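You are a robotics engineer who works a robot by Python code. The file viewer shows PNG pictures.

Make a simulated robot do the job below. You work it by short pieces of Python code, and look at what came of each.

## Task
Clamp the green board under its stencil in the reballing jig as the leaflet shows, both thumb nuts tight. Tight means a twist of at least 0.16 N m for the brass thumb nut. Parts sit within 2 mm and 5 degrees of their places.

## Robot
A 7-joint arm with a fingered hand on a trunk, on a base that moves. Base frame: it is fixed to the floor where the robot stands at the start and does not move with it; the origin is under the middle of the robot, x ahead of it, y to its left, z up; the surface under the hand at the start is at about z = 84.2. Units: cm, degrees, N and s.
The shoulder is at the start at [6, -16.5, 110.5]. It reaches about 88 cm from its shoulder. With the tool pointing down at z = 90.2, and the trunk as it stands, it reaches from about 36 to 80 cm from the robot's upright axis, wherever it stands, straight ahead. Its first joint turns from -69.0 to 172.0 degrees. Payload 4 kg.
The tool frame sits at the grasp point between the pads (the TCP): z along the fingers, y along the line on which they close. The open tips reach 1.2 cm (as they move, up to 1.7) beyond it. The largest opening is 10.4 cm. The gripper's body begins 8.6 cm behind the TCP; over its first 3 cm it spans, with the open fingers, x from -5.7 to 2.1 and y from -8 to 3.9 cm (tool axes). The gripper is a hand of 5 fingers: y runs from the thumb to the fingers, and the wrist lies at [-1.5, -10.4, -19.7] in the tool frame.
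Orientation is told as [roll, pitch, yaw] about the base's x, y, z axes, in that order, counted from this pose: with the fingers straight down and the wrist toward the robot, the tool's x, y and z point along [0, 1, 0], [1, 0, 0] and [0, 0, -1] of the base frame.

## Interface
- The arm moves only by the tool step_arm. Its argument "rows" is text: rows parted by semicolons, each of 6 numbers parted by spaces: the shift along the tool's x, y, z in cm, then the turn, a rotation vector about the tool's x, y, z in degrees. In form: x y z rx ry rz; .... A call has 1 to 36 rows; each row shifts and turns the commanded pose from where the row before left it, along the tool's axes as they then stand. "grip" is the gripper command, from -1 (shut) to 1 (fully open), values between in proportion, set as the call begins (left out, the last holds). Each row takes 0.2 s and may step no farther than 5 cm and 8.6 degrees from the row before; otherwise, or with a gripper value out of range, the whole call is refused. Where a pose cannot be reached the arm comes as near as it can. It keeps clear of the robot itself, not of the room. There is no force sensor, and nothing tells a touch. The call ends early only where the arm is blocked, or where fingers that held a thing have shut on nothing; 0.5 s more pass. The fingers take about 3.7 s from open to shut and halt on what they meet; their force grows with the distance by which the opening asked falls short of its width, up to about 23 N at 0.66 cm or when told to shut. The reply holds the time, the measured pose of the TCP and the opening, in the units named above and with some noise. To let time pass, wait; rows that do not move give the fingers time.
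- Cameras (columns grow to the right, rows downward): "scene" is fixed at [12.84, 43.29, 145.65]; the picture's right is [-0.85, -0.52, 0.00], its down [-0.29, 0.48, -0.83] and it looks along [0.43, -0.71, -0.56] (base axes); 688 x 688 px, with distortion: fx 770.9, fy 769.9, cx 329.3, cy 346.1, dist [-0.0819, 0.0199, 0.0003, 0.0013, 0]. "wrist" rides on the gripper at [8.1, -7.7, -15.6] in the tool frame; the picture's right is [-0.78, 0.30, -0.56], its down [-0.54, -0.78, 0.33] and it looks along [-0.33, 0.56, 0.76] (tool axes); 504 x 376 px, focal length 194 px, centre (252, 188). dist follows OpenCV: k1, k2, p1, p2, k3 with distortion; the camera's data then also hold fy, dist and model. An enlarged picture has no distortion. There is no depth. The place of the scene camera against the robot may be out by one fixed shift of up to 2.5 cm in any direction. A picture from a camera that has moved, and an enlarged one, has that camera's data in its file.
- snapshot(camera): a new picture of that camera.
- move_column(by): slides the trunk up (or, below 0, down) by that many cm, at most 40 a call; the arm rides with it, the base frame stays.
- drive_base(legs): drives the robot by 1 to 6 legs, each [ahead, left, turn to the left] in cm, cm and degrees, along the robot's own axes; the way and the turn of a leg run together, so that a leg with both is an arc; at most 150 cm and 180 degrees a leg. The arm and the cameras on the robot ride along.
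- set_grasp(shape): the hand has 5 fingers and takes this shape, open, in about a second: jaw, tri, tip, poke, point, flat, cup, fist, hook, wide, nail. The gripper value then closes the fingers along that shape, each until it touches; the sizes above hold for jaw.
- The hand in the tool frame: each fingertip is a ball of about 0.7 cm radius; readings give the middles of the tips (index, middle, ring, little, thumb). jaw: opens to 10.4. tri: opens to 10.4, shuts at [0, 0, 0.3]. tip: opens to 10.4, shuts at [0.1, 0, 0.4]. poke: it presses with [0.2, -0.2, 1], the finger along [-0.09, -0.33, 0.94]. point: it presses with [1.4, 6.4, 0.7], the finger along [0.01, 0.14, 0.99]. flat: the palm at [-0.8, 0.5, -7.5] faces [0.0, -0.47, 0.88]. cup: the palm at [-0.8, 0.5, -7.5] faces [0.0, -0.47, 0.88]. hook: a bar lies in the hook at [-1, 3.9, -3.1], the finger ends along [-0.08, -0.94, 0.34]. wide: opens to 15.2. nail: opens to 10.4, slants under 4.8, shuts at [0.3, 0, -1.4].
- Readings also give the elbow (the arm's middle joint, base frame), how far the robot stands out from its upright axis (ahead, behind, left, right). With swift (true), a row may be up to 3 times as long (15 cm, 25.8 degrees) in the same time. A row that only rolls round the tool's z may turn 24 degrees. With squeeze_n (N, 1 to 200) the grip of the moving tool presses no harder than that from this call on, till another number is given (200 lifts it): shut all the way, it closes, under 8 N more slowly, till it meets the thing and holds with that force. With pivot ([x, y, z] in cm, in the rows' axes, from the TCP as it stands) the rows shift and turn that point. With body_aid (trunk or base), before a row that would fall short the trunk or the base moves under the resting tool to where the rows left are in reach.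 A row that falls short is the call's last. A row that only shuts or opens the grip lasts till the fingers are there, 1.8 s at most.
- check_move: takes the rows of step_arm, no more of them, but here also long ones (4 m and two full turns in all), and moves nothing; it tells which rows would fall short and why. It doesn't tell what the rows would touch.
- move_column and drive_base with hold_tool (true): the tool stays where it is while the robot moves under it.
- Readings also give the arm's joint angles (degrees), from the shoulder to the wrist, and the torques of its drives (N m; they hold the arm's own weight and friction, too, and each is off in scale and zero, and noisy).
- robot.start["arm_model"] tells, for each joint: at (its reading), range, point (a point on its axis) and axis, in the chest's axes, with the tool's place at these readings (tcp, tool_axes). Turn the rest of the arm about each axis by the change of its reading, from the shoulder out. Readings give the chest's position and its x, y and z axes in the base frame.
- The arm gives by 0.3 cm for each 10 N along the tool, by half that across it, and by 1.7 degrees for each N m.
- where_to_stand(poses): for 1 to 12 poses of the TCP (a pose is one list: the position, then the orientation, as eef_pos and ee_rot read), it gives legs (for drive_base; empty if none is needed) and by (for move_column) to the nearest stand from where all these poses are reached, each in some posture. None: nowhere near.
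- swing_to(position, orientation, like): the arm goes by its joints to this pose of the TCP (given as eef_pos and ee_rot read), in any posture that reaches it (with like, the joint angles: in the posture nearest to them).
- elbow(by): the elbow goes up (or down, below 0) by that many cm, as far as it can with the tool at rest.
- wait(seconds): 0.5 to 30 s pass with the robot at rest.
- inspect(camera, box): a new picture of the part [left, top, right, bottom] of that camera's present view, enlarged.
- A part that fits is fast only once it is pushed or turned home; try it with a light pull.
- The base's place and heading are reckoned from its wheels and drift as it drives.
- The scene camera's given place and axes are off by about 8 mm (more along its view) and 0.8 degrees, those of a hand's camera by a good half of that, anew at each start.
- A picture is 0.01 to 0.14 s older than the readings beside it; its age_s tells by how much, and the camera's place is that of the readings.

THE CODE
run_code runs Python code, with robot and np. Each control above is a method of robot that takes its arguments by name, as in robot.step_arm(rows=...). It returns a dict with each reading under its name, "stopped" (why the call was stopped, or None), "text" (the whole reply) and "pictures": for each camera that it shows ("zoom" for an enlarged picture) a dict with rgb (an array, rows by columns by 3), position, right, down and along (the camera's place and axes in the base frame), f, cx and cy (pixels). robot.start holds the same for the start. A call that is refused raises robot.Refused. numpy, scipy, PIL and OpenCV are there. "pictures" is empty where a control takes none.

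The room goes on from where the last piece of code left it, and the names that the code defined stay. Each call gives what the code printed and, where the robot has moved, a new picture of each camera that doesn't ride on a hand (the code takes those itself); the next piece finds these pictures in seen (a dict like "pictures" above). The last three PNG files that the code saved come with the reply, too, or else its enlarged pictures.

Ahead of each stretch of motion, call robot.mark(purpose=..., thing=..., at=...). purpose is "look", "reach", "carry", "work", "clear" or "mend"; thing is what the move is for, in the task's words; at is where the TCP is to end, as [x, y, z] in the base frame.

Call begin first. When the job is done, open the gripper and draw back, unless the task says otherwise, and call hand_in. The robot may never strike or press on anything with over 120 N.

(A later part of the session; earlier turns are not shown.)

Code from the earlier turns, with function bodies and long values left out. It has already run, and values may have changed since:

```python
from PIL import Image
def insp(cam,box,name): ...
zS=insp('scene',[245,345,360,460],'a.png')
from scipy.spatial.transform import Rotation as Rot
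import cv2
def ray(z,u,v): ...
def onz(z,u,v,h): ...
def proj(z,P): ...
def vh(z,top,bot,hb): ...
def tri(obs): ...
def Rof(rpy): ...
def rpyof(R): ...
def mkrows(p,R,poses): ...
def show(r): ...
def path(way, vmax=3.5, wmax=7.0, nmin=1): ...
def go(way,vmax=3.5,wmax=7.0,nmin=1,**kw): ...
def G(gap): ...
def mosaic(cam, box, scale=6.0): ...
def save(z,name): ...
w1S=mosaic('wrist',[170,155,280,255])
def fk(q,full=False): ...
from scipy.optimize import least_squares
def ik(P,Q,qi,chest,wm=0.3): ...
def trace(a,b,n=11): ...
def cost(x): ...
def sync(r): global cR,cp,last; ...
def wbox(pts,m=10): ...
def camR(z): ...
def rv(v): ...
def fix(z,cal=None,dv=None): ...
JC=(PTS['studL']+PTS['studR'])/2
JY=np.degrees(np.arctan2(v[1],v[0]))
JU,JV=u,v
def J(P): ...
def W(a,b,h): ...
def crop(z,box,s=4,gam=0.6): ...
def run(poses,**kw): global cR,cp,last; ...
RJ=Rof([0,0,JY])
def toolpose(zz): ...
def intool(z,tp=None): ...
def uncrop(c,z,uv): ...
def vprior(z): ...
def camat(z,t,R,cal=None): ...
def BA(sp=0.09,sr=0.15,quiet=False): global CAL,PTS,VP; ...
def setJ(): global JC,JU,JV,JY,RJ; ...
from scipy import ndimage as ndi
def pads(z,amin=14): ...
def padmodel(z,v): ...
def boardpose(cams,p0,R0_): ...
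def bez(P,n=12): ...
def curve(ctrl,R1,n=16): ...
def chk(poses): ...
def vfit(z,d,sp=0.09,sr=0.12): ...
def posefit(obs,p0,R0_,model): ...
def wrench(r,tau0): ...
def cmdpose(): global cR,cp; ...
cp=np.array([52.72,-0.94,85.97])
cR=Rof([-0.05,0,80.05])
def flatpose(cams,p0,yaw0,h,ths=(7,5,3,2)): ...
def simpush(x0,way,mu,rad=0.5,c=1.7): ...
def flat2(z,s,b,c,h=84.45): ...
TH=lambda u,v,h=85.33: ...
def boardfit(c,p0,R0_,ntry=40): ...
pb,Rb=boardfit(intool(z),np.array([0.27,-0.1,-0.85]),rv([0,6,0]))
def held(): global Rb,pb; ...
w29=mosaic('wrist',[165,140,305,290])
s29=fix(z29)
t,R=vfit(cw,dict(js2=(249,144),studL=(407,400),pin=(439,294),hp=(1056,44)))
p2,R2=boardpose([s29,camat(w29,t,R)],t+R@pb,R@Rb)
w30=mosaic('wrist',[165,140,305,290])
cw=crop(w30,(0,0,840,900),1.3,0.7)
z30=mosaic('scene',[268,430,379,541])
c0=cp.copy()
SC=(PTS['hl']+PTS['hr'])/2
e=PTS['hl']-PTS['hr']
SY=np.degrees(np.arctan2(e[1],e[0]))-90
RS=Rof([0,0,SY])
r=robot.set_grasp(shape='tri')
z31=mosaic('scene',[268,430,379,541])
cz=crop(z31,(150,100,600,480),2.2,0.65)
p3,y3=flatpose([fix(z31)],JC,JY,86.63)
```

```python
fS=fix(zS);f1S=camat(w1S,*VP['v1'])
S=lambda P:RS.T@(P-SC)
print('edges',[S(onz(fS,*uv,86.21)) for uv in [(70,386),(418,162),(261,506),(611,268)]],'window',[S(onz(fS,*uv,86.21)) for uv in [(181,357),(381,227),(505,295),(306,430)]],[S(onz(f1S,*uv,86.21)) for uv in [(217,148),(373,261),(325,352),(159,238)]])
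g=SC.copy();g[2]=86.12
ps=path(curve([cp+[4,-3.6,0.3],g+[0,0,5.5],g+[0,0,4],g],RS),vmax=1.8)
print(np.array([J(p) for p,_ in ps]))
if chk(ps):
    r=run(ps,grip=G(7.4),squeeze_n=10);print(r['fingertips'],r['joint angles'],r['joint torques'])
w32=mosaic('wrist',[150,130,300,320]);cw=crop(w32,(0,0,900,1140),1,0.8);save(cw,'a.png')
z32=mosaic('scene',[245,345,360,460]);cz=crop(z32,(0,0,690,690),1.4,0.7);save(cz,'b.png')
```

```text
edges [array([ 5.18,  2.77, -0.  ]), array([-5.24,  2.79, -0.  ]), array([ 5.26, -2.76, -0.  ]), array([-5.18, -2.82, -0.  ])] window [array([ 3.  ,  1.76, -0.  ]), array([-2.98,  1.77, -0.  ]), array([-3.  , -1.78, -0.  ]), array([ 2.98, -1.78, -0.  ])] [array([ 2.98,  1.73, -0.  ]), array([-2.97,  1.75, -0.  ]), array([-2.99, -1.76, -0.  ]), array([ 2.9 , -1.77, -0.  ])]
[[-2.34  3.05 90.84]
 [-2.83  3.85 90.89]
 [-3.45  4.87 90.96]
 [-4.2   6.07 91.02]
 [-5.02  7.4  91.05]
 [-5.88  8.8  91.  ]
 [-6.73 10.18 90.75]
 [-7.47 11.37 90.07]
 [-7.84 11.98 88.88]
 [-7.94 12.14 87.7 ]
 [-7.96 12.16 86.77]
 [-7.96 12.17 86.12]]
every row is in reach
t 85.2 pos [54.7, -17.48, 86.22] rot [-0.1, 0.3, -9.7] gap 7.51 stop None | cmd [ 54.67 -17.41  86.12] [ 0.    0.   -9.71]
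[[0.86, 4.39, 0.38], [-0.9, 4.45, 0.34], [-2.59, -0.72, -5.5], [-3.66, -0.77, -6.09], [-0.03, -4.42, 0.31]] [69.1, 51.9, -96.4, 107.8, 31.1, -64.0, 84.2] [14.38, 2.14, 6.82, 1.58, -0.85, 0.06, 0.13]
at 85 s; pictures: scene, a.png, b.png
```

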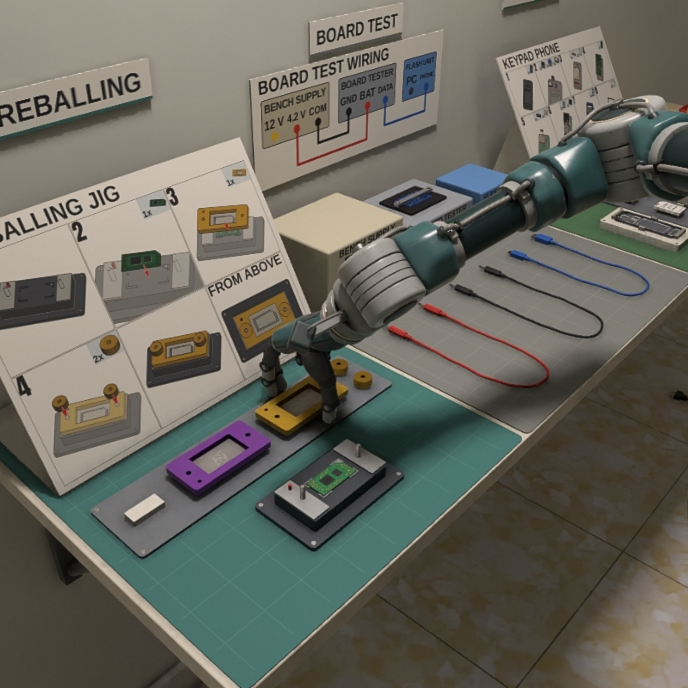

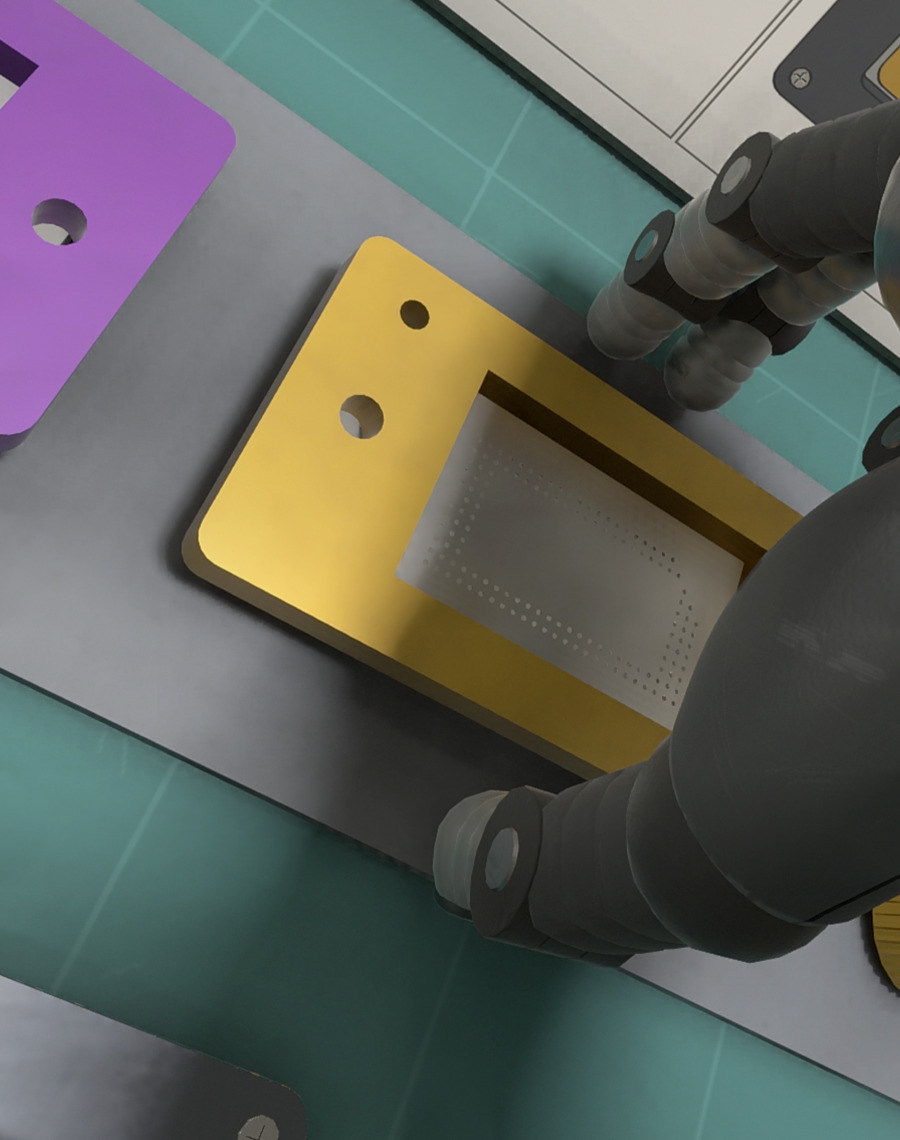

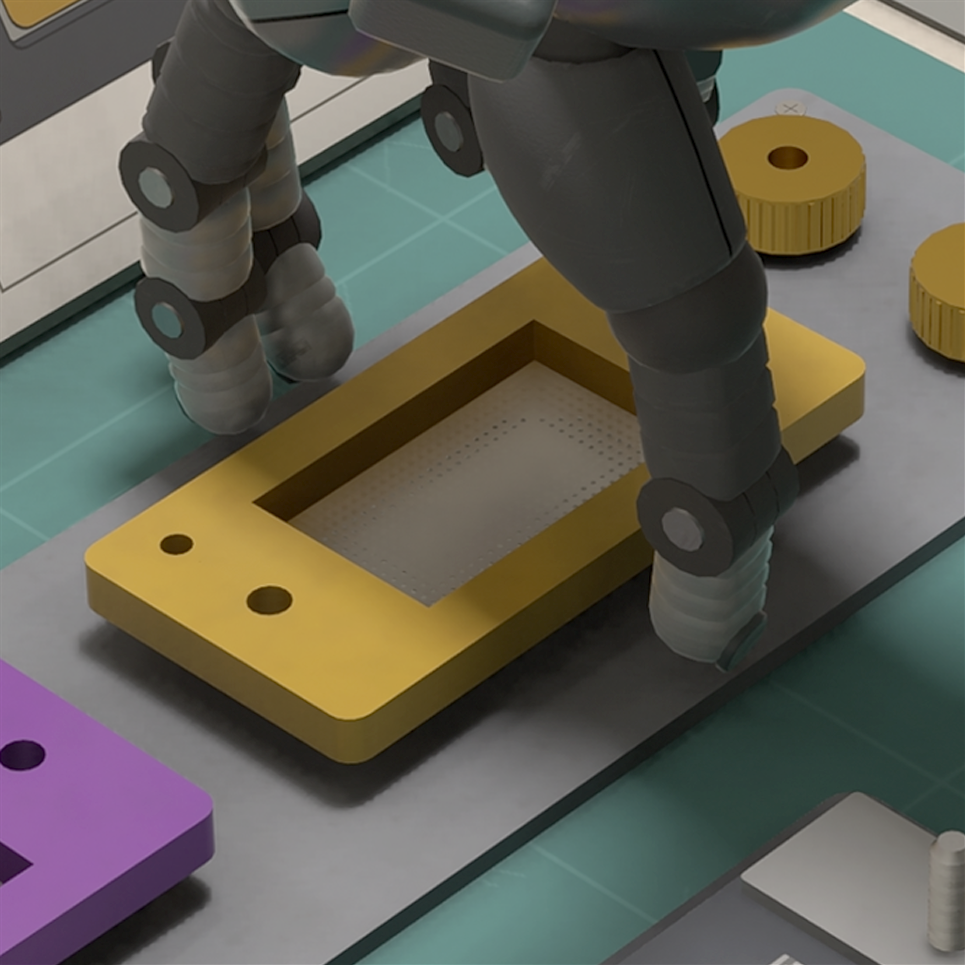

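```python
t,R=vfit(w32,dict(hl=(361.5,416.5),hp=(414.5,314.5),pr=(59,222),js4=(258,1135)))
print('tool',t,rpyof(R),'stencil in tool',R.T@(SC-t),Rot.from_matrix(R.T@RS).as_rotvec(degrees=True))
def seg(a,b,n): 
    a,b=np.array(a,float),np.array(b,float);return [(a+(b-a)*s,(b-a)/np.linalg.norm(b-a)) for s in np.linspace(0,1,n)]
def circ(c,r,n,a0=0,a1=360):
    return [(np.array(c,float)+r*np.array([np.cos(a),np.sin(a),0]),np.array([-np.sin(a),np.cos(a),0])) for a in np.radians(np.linspace(a0,a1,n,endpoint=(a1-a0<360)))]
def edgefind(c,P,T,rng,img):
    uv=proj(c,P);d=proj(c,P+0.01*T)-uv;d/=np.linalg.norm(d,axis=1)[:,None];n=np.c_[-d[:,1],d[:,0]]
    ss=np.arange(-rng,rng+.01,0.25);X=uv[:,None,:]+ss[None,:,None]*n[:,None,:]
    pr=np.stack([ndi.map_coordinates(img[...,k],[X[...,1],X[...,0]],order=1,mode='nearest') for k in range(3)],-1)
    gr=np.linalg.norm(ndi.gaussian_filter1d(pr,3,axis=1,order=1,mode='nearest'),axis=-1);k=gr.argmax(1)
    ok=(k>0)&(k<len(ss)-1)&(gr.max(1)>0.8);return uv+ss[k][:,None]*n,n,ok
def edgefit(views,p0,R0_,prior=(1,10),rngs=(6,4,2.5,2),verbose=True):
    x=np.zeros(6);imgs=[c['rgb'].astype(np.float32) for c,_ in views];Ms=[(np.array([m[0] for m in M]),np.array([m[1] for m in M])) for _,M in views]
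    for rg in rngs:
        R=R0_@rv(x[3:]);F=[edgefind(c,p0+x[:3]+P@R.T,T@R.T,rg,im) for (c,_),(P,T),im in zip(views,Ms,imgs)]
        def f(x):
            R=R0_@rv(x[3:]);return np.concatenate([((proj(c,p0+x[:3]+P@R.T)-q)*n).sum(1)[ok] for (c,_),(P,T),(q,n,ok) in zip(views,Ms,F)]+[x[:3]/prior[0],x[3:]/prior[1]])
        s=least_squares(f,x,loss='soft_l1',f_scale=0.4);x=s.x
    if verbose: print('edges',[int(k[2].sum()) for k in F],'med %.2f'%np.median(np.abs(s.fun[:-6])))
    return p0+x[:3],R0_@rv(x[3:])
def overlay(c,M,p,R,name,s=1):
    im=np.ascontiguousarray(c['rgb'].copy())
    for u,v in proj(c,p+np.array([m[0] for m in M])@R.T): cv2.circle(im,(int(round(u*16)),int(round(v*16))),16,(255,0,255),-1,cv2.LINE_AA,4)
    Image.fromarray(im).save(name)
SMW=circ((4.4,0,0),0.335,24)+circ((4.4,1.9,0),0.24,16)+seg((5.6,-2.2,0),(5.6,2.2,0),25)+seg((5,2.8,0),(1.8,2.8,0),20)+seg((-1.9,2.8,0),(-3,2.8,0),6)+seg((5,-2.8,0),(1.5,-2.8,0),20)+seg((3,-1.6,0),(3,1.6,0),16)+seg((2.8,1.77,0),(-2.5,1.77,0),28)+seg((2.8,-1.77,0),(-1.5,-1.77,0),22)
ps_,Rs_=edgefit([(intool(w32),SMW)],R.T@(SC-t),R.T@RS);print(ps_,Rot.from_matrix(Rs_).as_rotvec(degrees=True))
bias=(ps_-R.T@(SC-t),Rs_.T@R.T@RS)
overlay(intool(w32),SMW,ps_,Rs_,'a.png')
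```

```text
vfit [-0.02  0.08  0.08  0.03  0.05 -0.11] res [-0.5 -0.2 -0.5 -0.6  1.   0.1 -0.1  0.5]
tool [ 54.69 -17.36  86.22] [-0.11  0.29 -9.78] stencil in tool [-0.05 -0.01  0.01] [-0.29  0.11 -0.07]
edges [177] med 0.28
[-0.04 -0.06 -0.09] [-0.46 -0.19  0.11]
at 85 s; pictures: a.png
```

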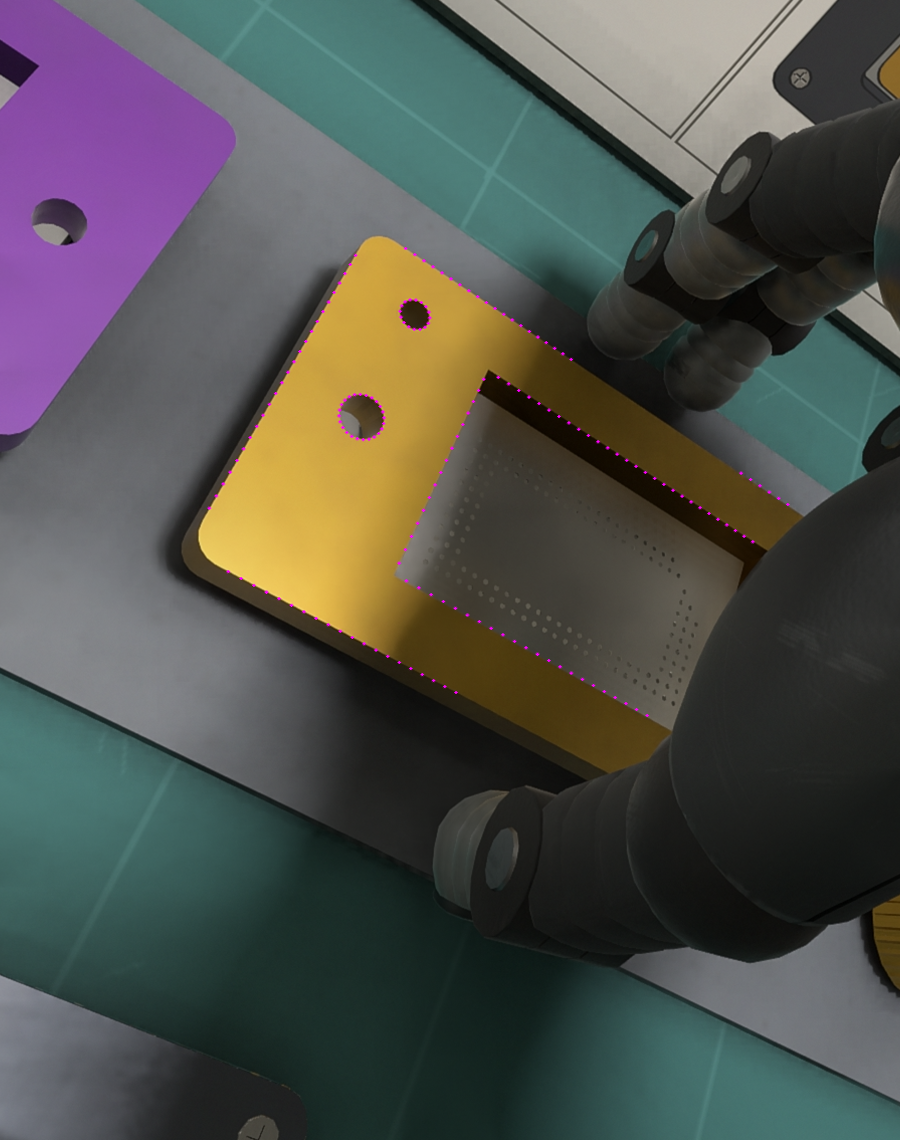

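```python
def learn(c,M,pfit,Rfit,ptrue,Rtrue):
    P=np.array([m[0] for m in M]);T=np.array([m[1] for m in M]);q,n,ok=edgefind(c,pfit+P@Rfit.T,T@Rfit.T,3,c['rgb'].astype(np.float32));out=[]
    for uv,p_,t_,k in zip(q,P,T,ok):
        if k:
            o,d=ray(c,*uv);o=Rtrue.T@(o-ptrue);d=Rtrue.T@d;out.append((o+d*(p_[2]-o[2])/d[2],t_))
    return out
SMW2=learn(intool(w32),SMW,ps_,Rs_,R.T@(SC-t),R.T@RS)
ps_,Rs_=edgefit([(intool(w32),SMW2)],R.T@(SC-t),R.T@RS);print(ps_,Rot.from_matrix(Rs_).as_rotvec(degrees=True))
r=run([(cp,cR)]*2,grip=-1,squeeze_n=7);print(r['fingertips'])
robot.mark(purpose='carry',thing='stencil (yellow frame)',at=[float(JC[0]),float(JC[1]),87.42])
if 5<r['finger_gap']<5.9:
    r=run([(cp+[0,0,h],cR) for h in (0.3,0.9,1.6)]);print(r['fingertips'])
w33=mosaic('wrist',[175,160,290,275])
ps_,Rs_=edgefit([(intool(w33),SMW2)],ps_,Rs_,rngs=(10,8,6,4,2.5,2));print(ps_,Rot.from_matrix(Rs_).as_rotvec(degrees=True))
overlay(intool(w33),SMW2,ps_,Rs_,'a.png')
```

```text
edges [177] med 0.01
[-0.05 -0.01  0.01] [-0.29  0.09 -0.06]
t 87.3 pos [54.71, -17.48, 86.25] rot [0.0, 0.2, -9.7] gap 5.0 stop None | cmd [ 54.67 -17.41  86.12] [ 0.    0.   -9.71]
[[0.91, 3.02, 0.43], [-0.9, 3.12, 0.38], [-2.47, -0.72, -6.21], [-3.69, -0.77, -6.8], [0.08, -3.69, 0.31]]
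edges [89] med 0.53
[-0.06 -0.05 -0.11] [ 5.27 -4.76  1.03]
at 87 s; pictures: scene, a.png
```

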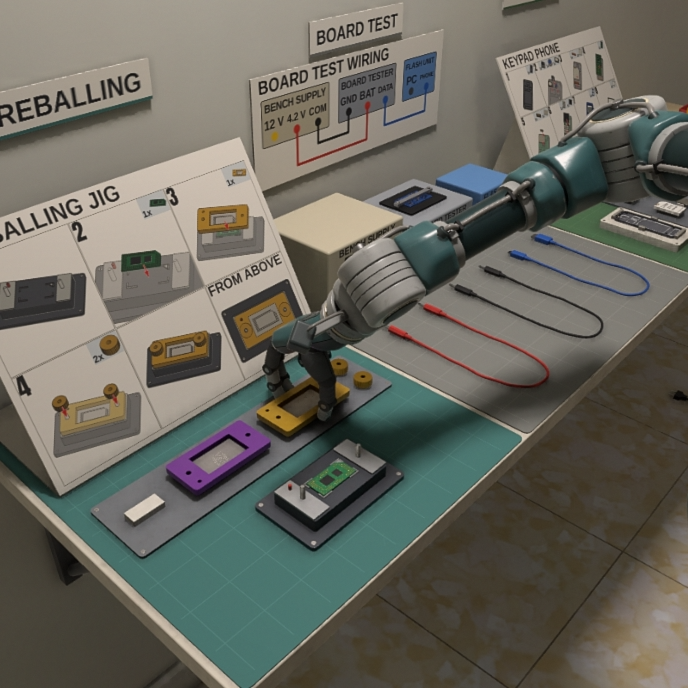

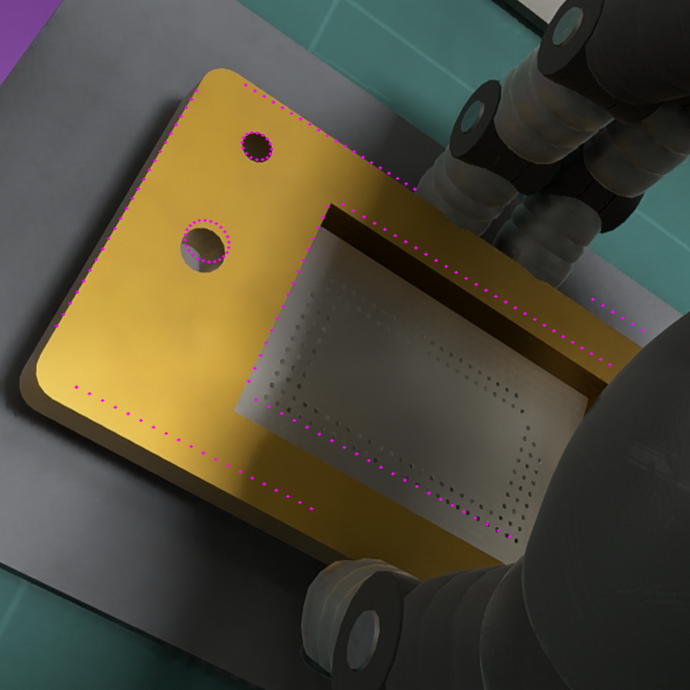

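```python
SM=dict(hl=(4.4,0,0),hp=(4.4,1.9,0),w1=(2.98,1.75,0),w4=(2.96,-1.77,0),hr=(-4.4,0,0))
ps_,Rs_=posefit([(intool(w33),dict(hl=(203,250),hp=(257,147),w1=(331,203),w4=(236,411)),1)],np.zeros(3),np.eye(3),SM)
ps_,Rs_=edgefit([(intool(w33),SMW2)],ps_,Rs_);print(ps_,Rot.from_matrix(Rs_).as_rotvec(degrees=True))
r=run([(cp+[-0.03*h,0.03*h,h],cR) for h in (0.3,0.9,1.6)]);print(r['fingertips'])
w34=mosaic('wrist',[175,160,290,275])
ps_,Rs_=edgefit([(intool(w34),SMW2)],ps_,Rs_,rngs=(10,8,6,4,2.5,2));print(ps_,Rot.from_matrix(Rs_).as_rotvec(degrees=True))
overlay(intool(w34),SMW2,ps_,Rs_,'a.png')
```

```text
res [-0.5  0.6  0.3 -0.9 -0.   0.7  0.3 -0.5]
edges [177] med 0.02
[-0.03 -0.29  0.03] [0.11 0.08 0.43]
t 88.3 pos [54.72, -17.19, 87.92] rot [-0.1, 0.0, -9.9] gap 4.92 stop None | cmd [ 54.62 -17.36  87.72] [ 0.    0.   -9.71]
[[0.91, 3.02, 0.43], [-0.9, 3.12, 0.38], [-2.46, -0.43, -6.64], [-3.67, -0.59, -7.05], [0.08, -3.69, 0.31]]
edges [177] med 0.01
[-0.04 -0.3   0.03] [ 0.31 -0.59  0.22]
at 88 s; pictures: scene, a.png
```

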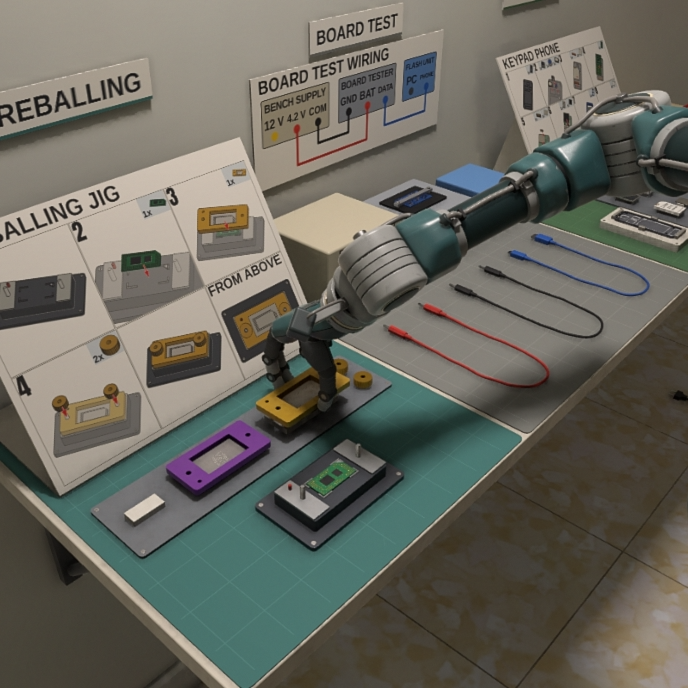

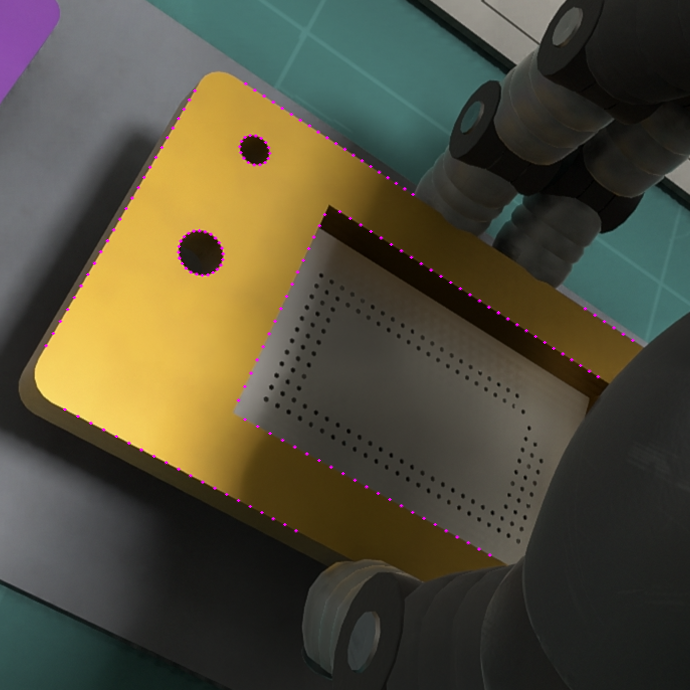

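```python
Rt=rv([0.3,0,-0.1])@RJ@Rs_.T;g=W(0,0,89.55)-Rt@ps_+[-0.07,-0.09,-0.04]
ps=path(curve([cp+[-0.5,0.5,3.2],g+[1.5,-1.5,2.6],g],Rt),vmax=1.7)
print(np.array([J(p) for p,_ in ps]))
if chk(ps):
    r=run(ps);print(r['fingertips'],r['joint angles'],r['joint torques'])
w35=mosaic('wrist',[120,150,290,300])
ps_,Rs_=edgefit([(intool(w35),SMW2)],ps_,Rs_,rngs=(10,8,6,4,2.5,2));print(ps_,Rot.from_matrix(Rs_).as_rotvec(degrees=True))
overlay(intool(w35),SMW2,ps_,Rs_,'a.png')
z35=mosaic('scene',[262,412,392,542]);cz=crop(z35,(0,0,780,780),1.3,0.7);save(cz,'b.png')
```

```text
[[-7.79 11.91 88.28]
 [-7.45 11.4  88.91]
 [-6.93 10.61 89.51]
 [-6.26  9.6  90.02]
 [-5.48  8.41 90.43]
 [-4.63  7.12 90.72]
 [-3.75  5.79 90.9 ]
 [-2.89  4.48 90.95]
 [-2.07  3.25 90.87]
 [-1.35  2.16 90.67]
 [-0.76  1.27 90.36]
 [-0.32  0.63 89.95]
 [-0.07  0.24 89.55]]
every row is in reach
t 91.5 pos [44.51, -7.44, 89.63] rot [0.8, -0.5, -10.4] gap 4.95 stop None | cmd [44.38 -7.47 89.55] [  0.88  -0.26 -10.35]
[[0.89, 2.9, 0.37], [-0.9, 3.12, 0.38], [-2.46, -0.43, -6.64], [-3.67, -0.59, -7.05], [-0.06, -3.67, 0.27]] [67.9, 43.5, -97.5, 127.6, 25.7, -87.8, 100.9] [12.77, 1.44, 6.01, 2.41, -0.99, -0.11, 0.08]
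edges [177] med 0.01
[-0.09 -0.32  0.01] [ 0.33  0.51 -1.12]
at 92 s; pictures: scene, a.png, b.png
```

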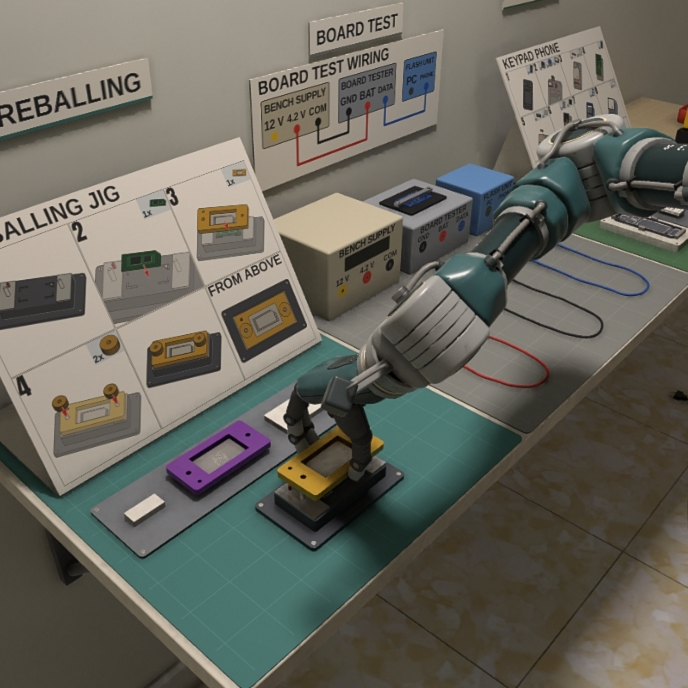

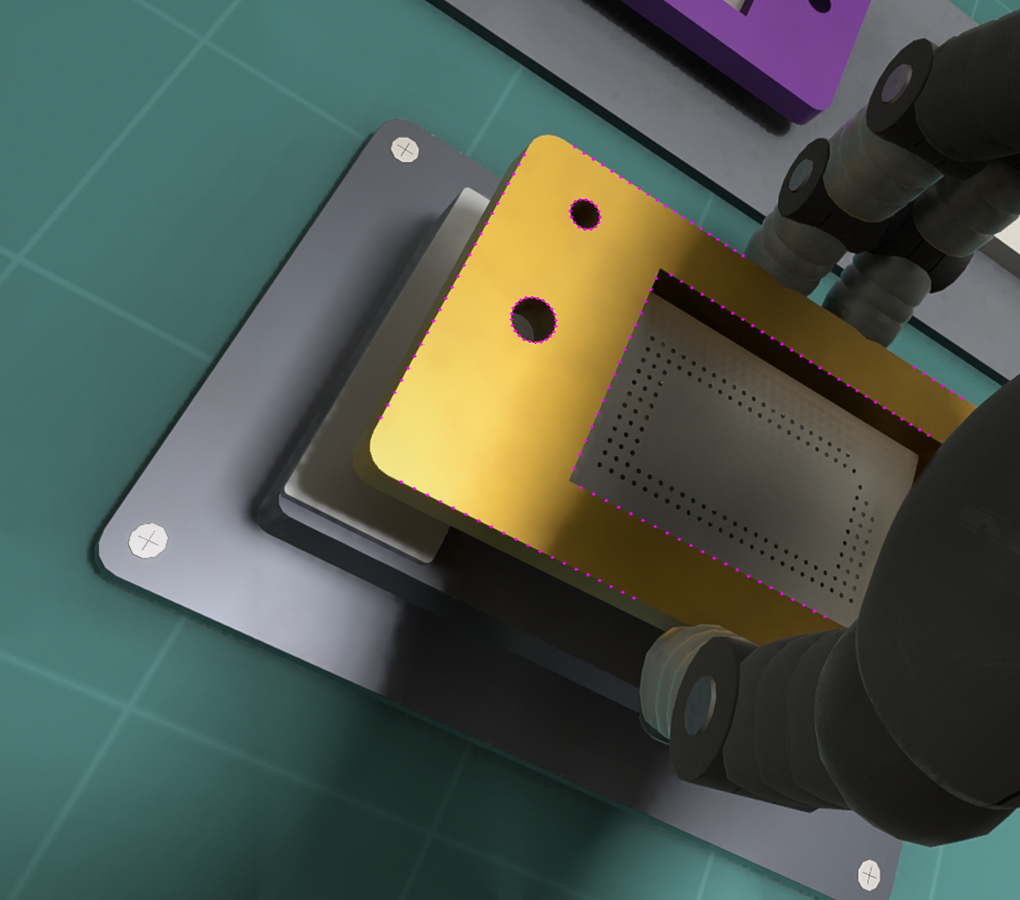

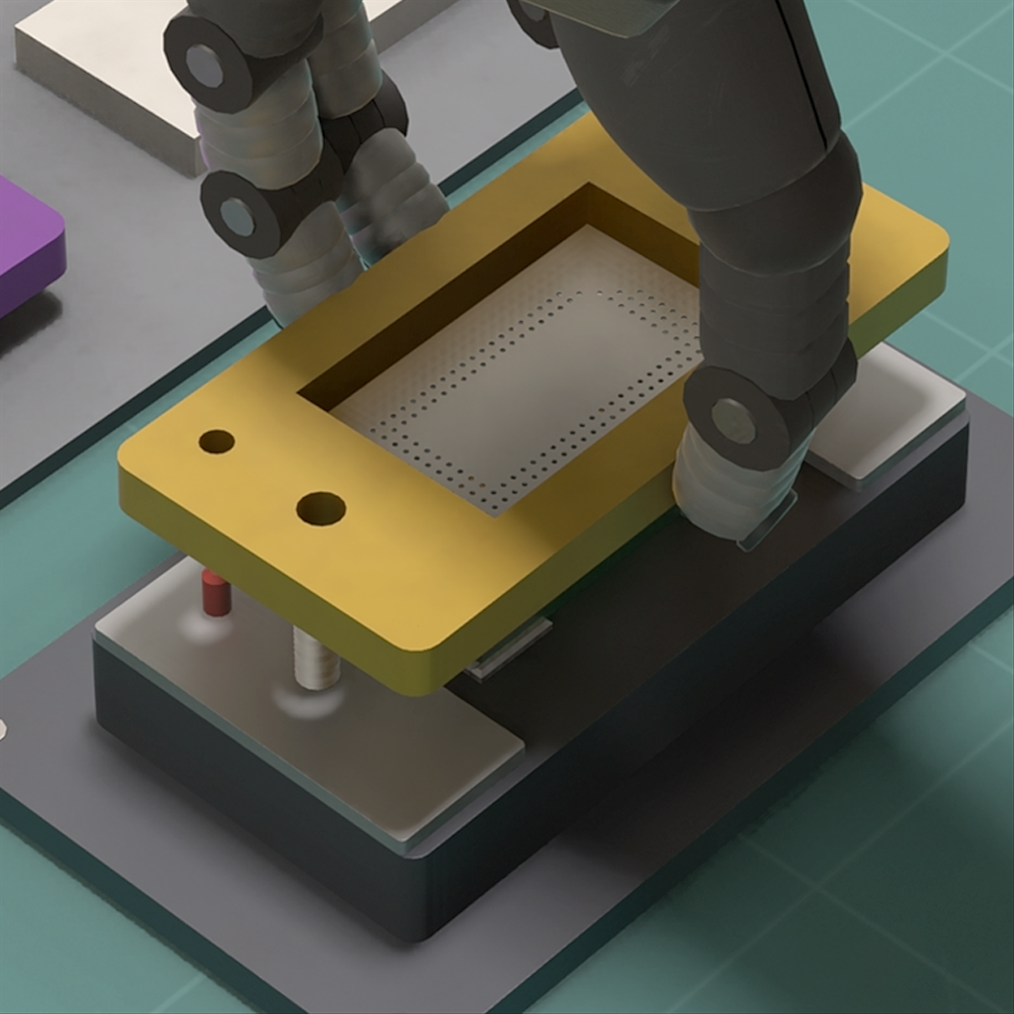

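```python
t,R=vfit(w35,dict(js1=(148,540.5),js2=(404.5,149.5),js3=(869,875)))
P=t+R@ps_;Q=R@Rs_
print('tool',t,rpyof(R),'stencil',J(P)*10,Rot.from_matrix(RJ.T@Q).as_rotvec(degrees=True),[J(P+Q@np.array([a,0,0.8]))*10 for a in(4.4,-4.4)],J(PTS['studL'])*10)
print({n:proj(fix(cz),P+Q@np.array(q)) for n,q in SM.items()},proj(fix(cz),P+Q@np.array([-2.98,1.76,0])))
w35b=mosaic('wrist',[175,160,290,275]);a,b=edgefit([(intool(w35b),SMW2)],ps_,Rs_);print(a,Rot.from_matrix(b).as_rotvec(degrees=True))
```

```text
vfit [ 0.04  0.04 -0.    0.02 -0.03  0.05] res [-0.1  0.2  0.2 -0.2 -0.1 -0.2]
tool [44.51 -7.42 89.56] [  0.8   -0.57 -10.32] stencil [ -0.83   0.44 895.51] [-0.25  1.31 -1.28] [array([ 43.33,  -0.51, 888.52]), array([-44.63,   1.46, 886.51])] [ 44.    -0.05 883.7 ]
{'hl': array([320.08, 511.33]), 'hp': array([215.69, 444.36]), 'w1': array([297.3 , 396.53]), 'w4': array([493.85, 518.78]), 'hr': array([748.95, 192.98])} [588.04 185.88]
edges [177] med 0.01
[-0.09 -0.31  0.01] [ 0.34  0.51 -1.12]
at 92 s; pictures: 466_zoom.png, 467_zoom.png, 468_zoom.png
```

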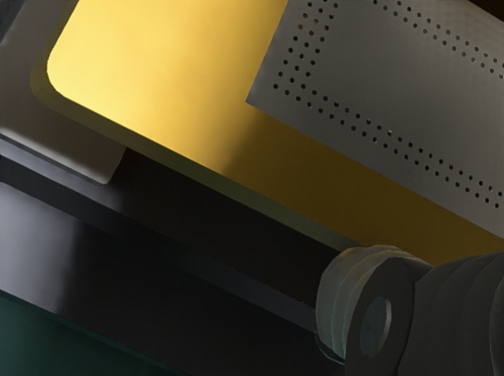

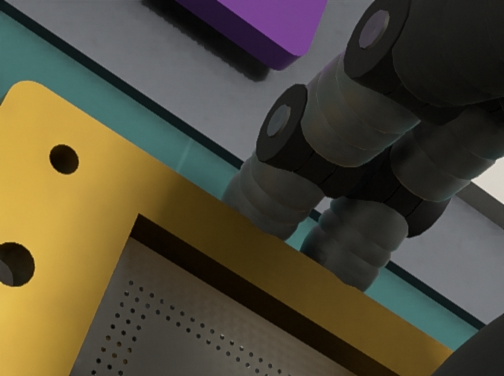

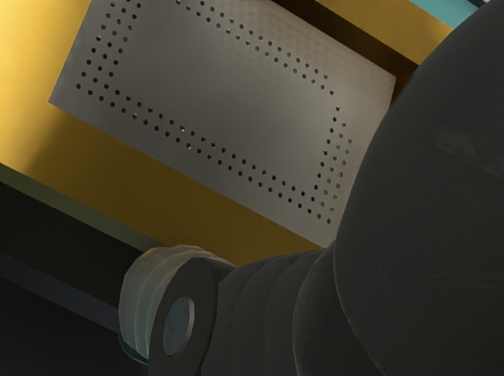

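```python
def screws(z,t,R,names):
    c=camat(z,t,R) if z['cam']=='wrist' else fix(z);out={};img=z['rgb'].astype(np.float32)
    for n in names:
        M=circ(PTS[n],0.25,32);P=np.array([m[0] for m in M]);T=np.array([m[1] for m in M]);uv=proj(c,PTS[n])
        if not(20<uv[0]<img.shape[1]-20 and 20<uv[1]<img.shape[0]-20): continue
        # bright disc: best offset of inside minus ring, then the edge
        g=img.mean(-1);pi=proj(c,PTS[n]+(P-PTS[n])*0.8);po=proj(c,PTS[n]+(P-PTS[n])*1.2);D=np.mgrid[-14:15,-14:15].reshape(2,-1).T
        sc=[np.median(ndi.map_coordinates(g,(pi+d)[:,::-1].T,order=1)-ndi.map_coordinates(g,(po+d)[:,::-1].T,order=1)) for d in D];d=D[np.argmax(sc)].astype(float)
        if max(sc)<12: continue
        for _ in range(2):
            c2=dict(c);c2['cx']+=d[0];c2['cy']+=d[1];q,nn,ok=edgefind(c2,P,T,2.5,img);e=((q-proj(c2,P))*nn).sum(1)
            d=d+np.linalg.lstsq(np.c_[nn,np.ones(len(nn))][ok],e[ok],rcond=None)[0][:2]
        out[n]=tuple(uv+d)
    return out
def stencil_state():
    global ps_,Rs_,t,R,P,Q,wS
    wS=mosaic('wrist',[110,140,300,305])
    ps_,Rs_=edgefit([(intool(wS),SMW2)],ps_,Rs_,rngs=(10,8,6,4,2.5,2));print('in tool',ps_,Rot.from_matrix(Rs_).as_rotvec(degrees=True))
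    d=screws(wS,*vprior(wS),['js1','js2','js3']);t,R=vfit(wS,d);P=t+R@ps_;Q=R@Rs_
    print(list(d),'tool',t,rpyof(R),'stencil',J(P)*10,Rot.from_matrix(RJ.T@Q).as_rotvec(degrees=True),[J(P+Q@np.array([a,0,0.8]))*10 for a in(4.4,-4.4)])
    save(wS,'a.png')
D=RJ@Q.T;R1=D@cR;c1=W(0,0,P[2])+D@(t-P)+(cp-t)
r=run([(c1+[0,0,-0.05],R1),(c1+[0,0,-0.2],R1),(c1+[0,0,-0.4],R1)])
stencil_state()
```

```text
t 92.4 pos [44.36, -7.33, 89.17] rot [-0.2, 0.0, -11.7] gap 4.94 stop None | cmd [44.35 -7.39 89.14] [ -0.43  -0.02 -11.63]
edges [177] med 0.01
in tool [-0.03 -0.31  0.  ] [0.44 0.43 0.06]
vfit [ 0.01 -0.03 -0.01  0.04 -0.04 -0.07] res [-0.   0.1  0.3 -0.1 -0.2  0. ]
['js1', 'js2', 'js3'] tool [44.42 -7.34 89.14] [ -0.22  -0.03 -11.77] stencil [  0.52  -0.51 891.4 ] [0.41 0.22 1.36] [array([ 44.54,   0.48, 883.56]), array([-43.43,  -1.61, 883.24])]
at 92 s; pictures: scene, a.png
```

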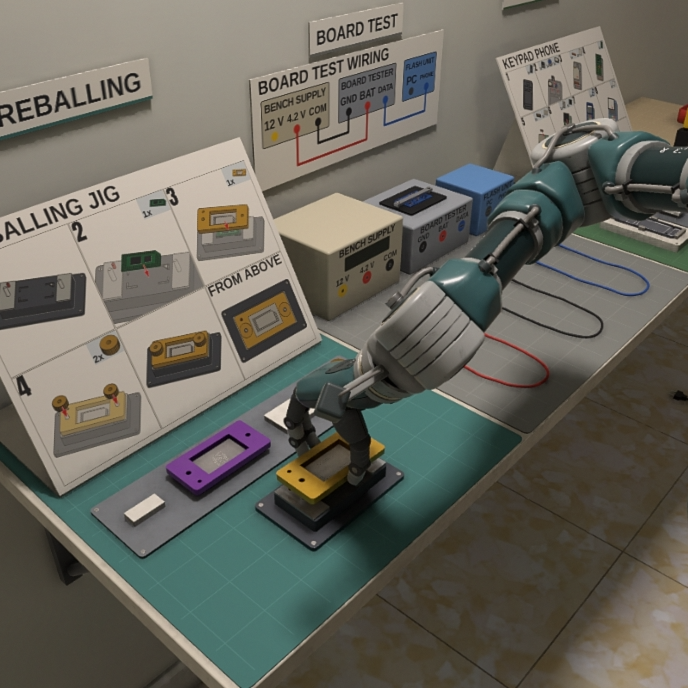

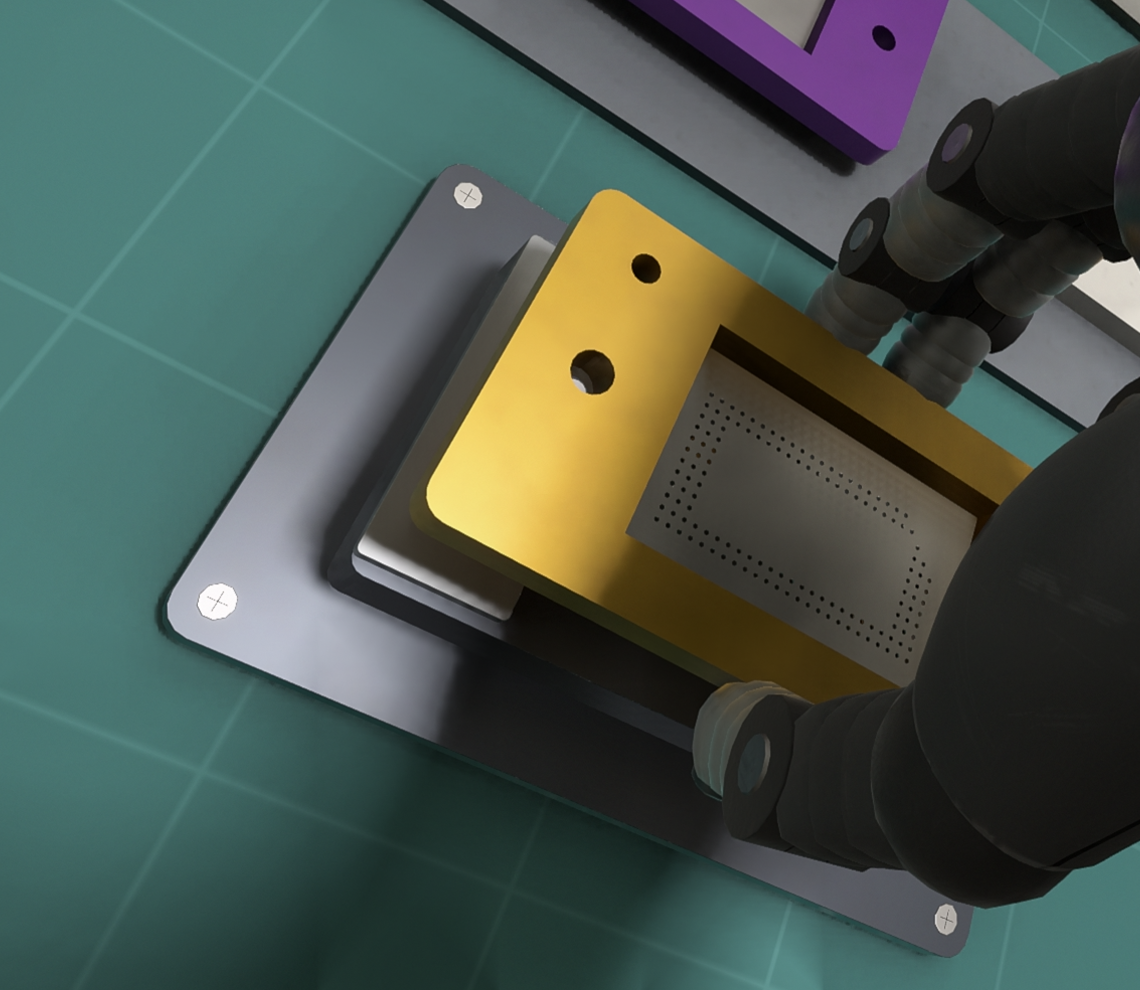

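```python
D=Rot.from_rotvec(Rot.from_matrix(RJ@Q.T).as_rotvec()*0.75).as_matrix();R1=D@cR;c1=cp-JU*0.04+JV*0.055
r=run([(c1,R1),(c1+[0,0,-0.08],R1),(c1+[0,0,-0.3],R1),(c1+[0,0,-0.6],R1)]);print(r['joint torques'])
stencil_state()
```

```text
t 93.5 pos [44.44, -7.24, 88.46] rot [-0.5, -0.3, -10.7] gap 4.94 stop None | cmd [44.4  -7.44 88.54] [ -0.59  -0.33 -10.61]
[13.07, 1.92, 6.09, 2.66, -1.0, -0.11, 0.11]
edges [177] med 0.04
in tool [-0.03 -0.32  0.  ] [0.43 0.59 0.05]
vfit [ 0.06 -0.09  0.1   0.01 -0.03 -0.05] res [-0.1  0.   0.2 -0.1 -0.   0. ]
['js1', 'js2', 'js3'] tool [44.49 -7.39 88.55] [ -0.52  -0.35 -10.75] stencil [  0.11   0.2  885.51] [0.07 0.07 0.33] [array([ 44.12,   0.44, 877.56]), array([-43.88,  -0.07, 877.46])]
at 94 s; pictures: scene, a.png
```

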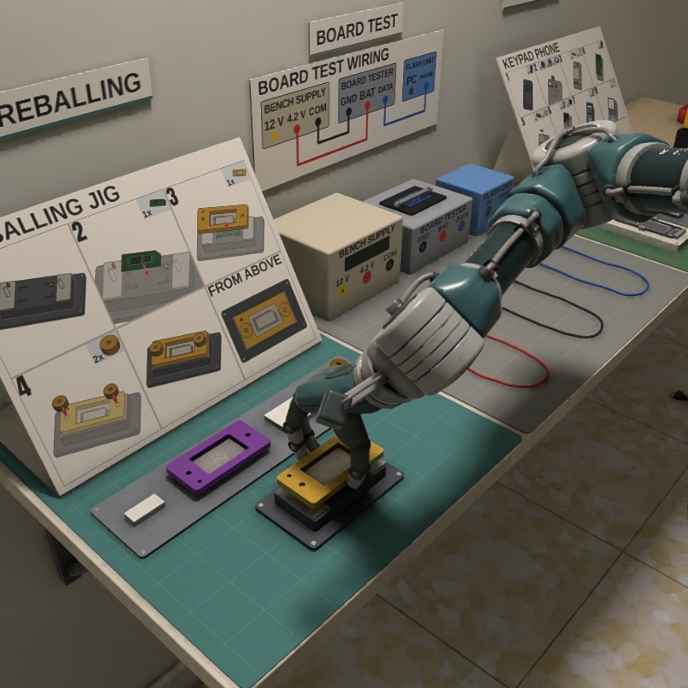

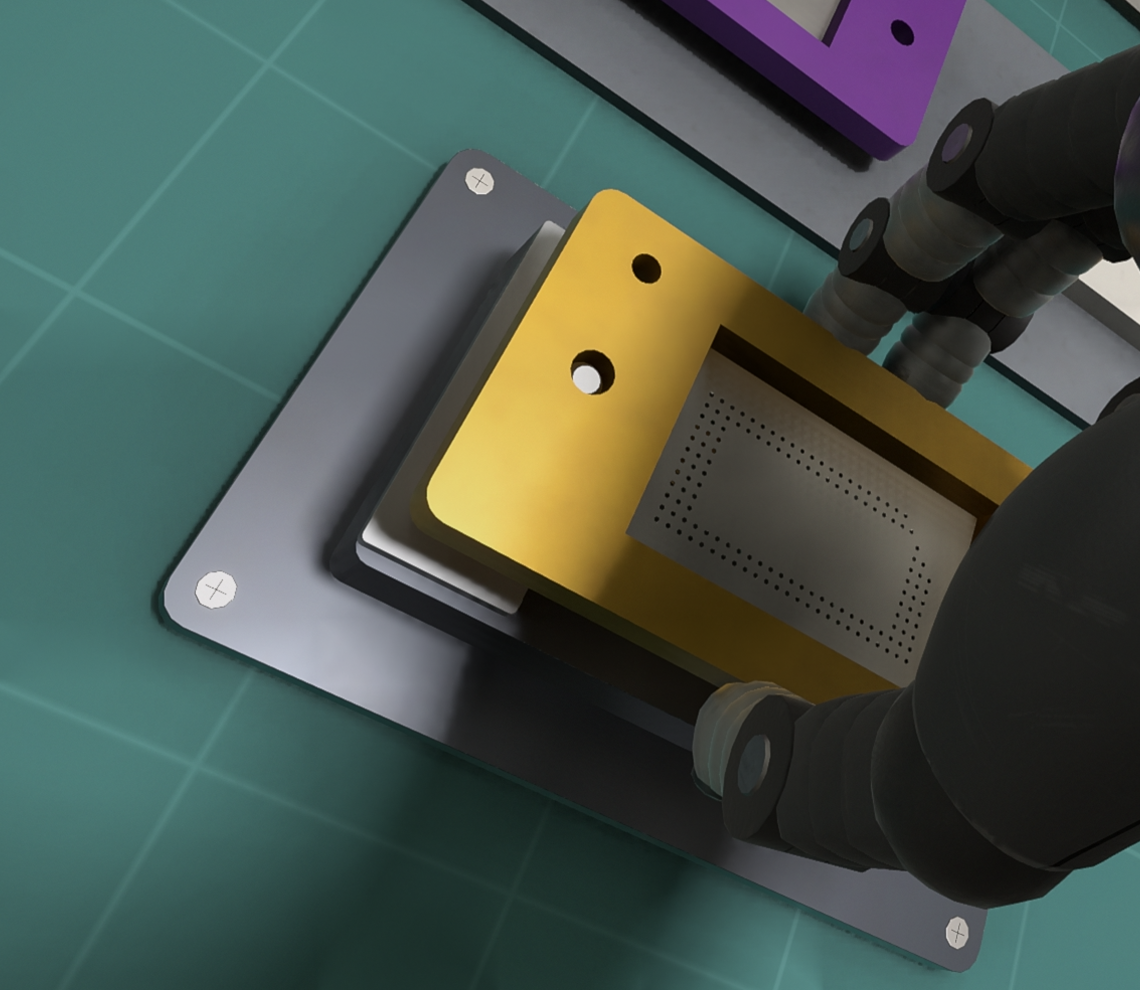

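```python
c1=cp-JV*0.02-JU*0.01;R1=rv([0,0,0.2])@cR
r=run([(c1+[0,0,-h],R1) for h in (0.25,0.55,0.85,1.08,1.22)]);print(r['joint torques'])
stencil_state()
```

```text
t 95.0 pos [44.57, -7.24, 87.47] rot [-0.5, -0.3, -10.7] gap 4.94 stop None | cmd [44.38 -7.45 87.32] [ -0.59  -0.33 -10.41]
[12.6, 1.48, 5.89, 2.41, -0.87, -0.08, 0.08]
edges [176] med 0.01
in tool [-0.04 -0.33 -0.02] [ 0.35  0.54 -0.04]
vfit [-0.   -0.03  0.02  0.04 -0.04 -0.09] res [-0.1  0.   0.3 -0.1 -0.2  0.1]
['js1', 'js2', 'js3'] tool [44.54 -7.34 87.4 ] [ -0.5   -0.33 -10.74] stencil [  0.56   0.4  874.2 ] [0.02 0.04 0.23] [array([ 44.56,   0.57, 866.24]), array([-43.43,   0.22, 866.17])]
at 95 s; pictures: scene, a.png
```

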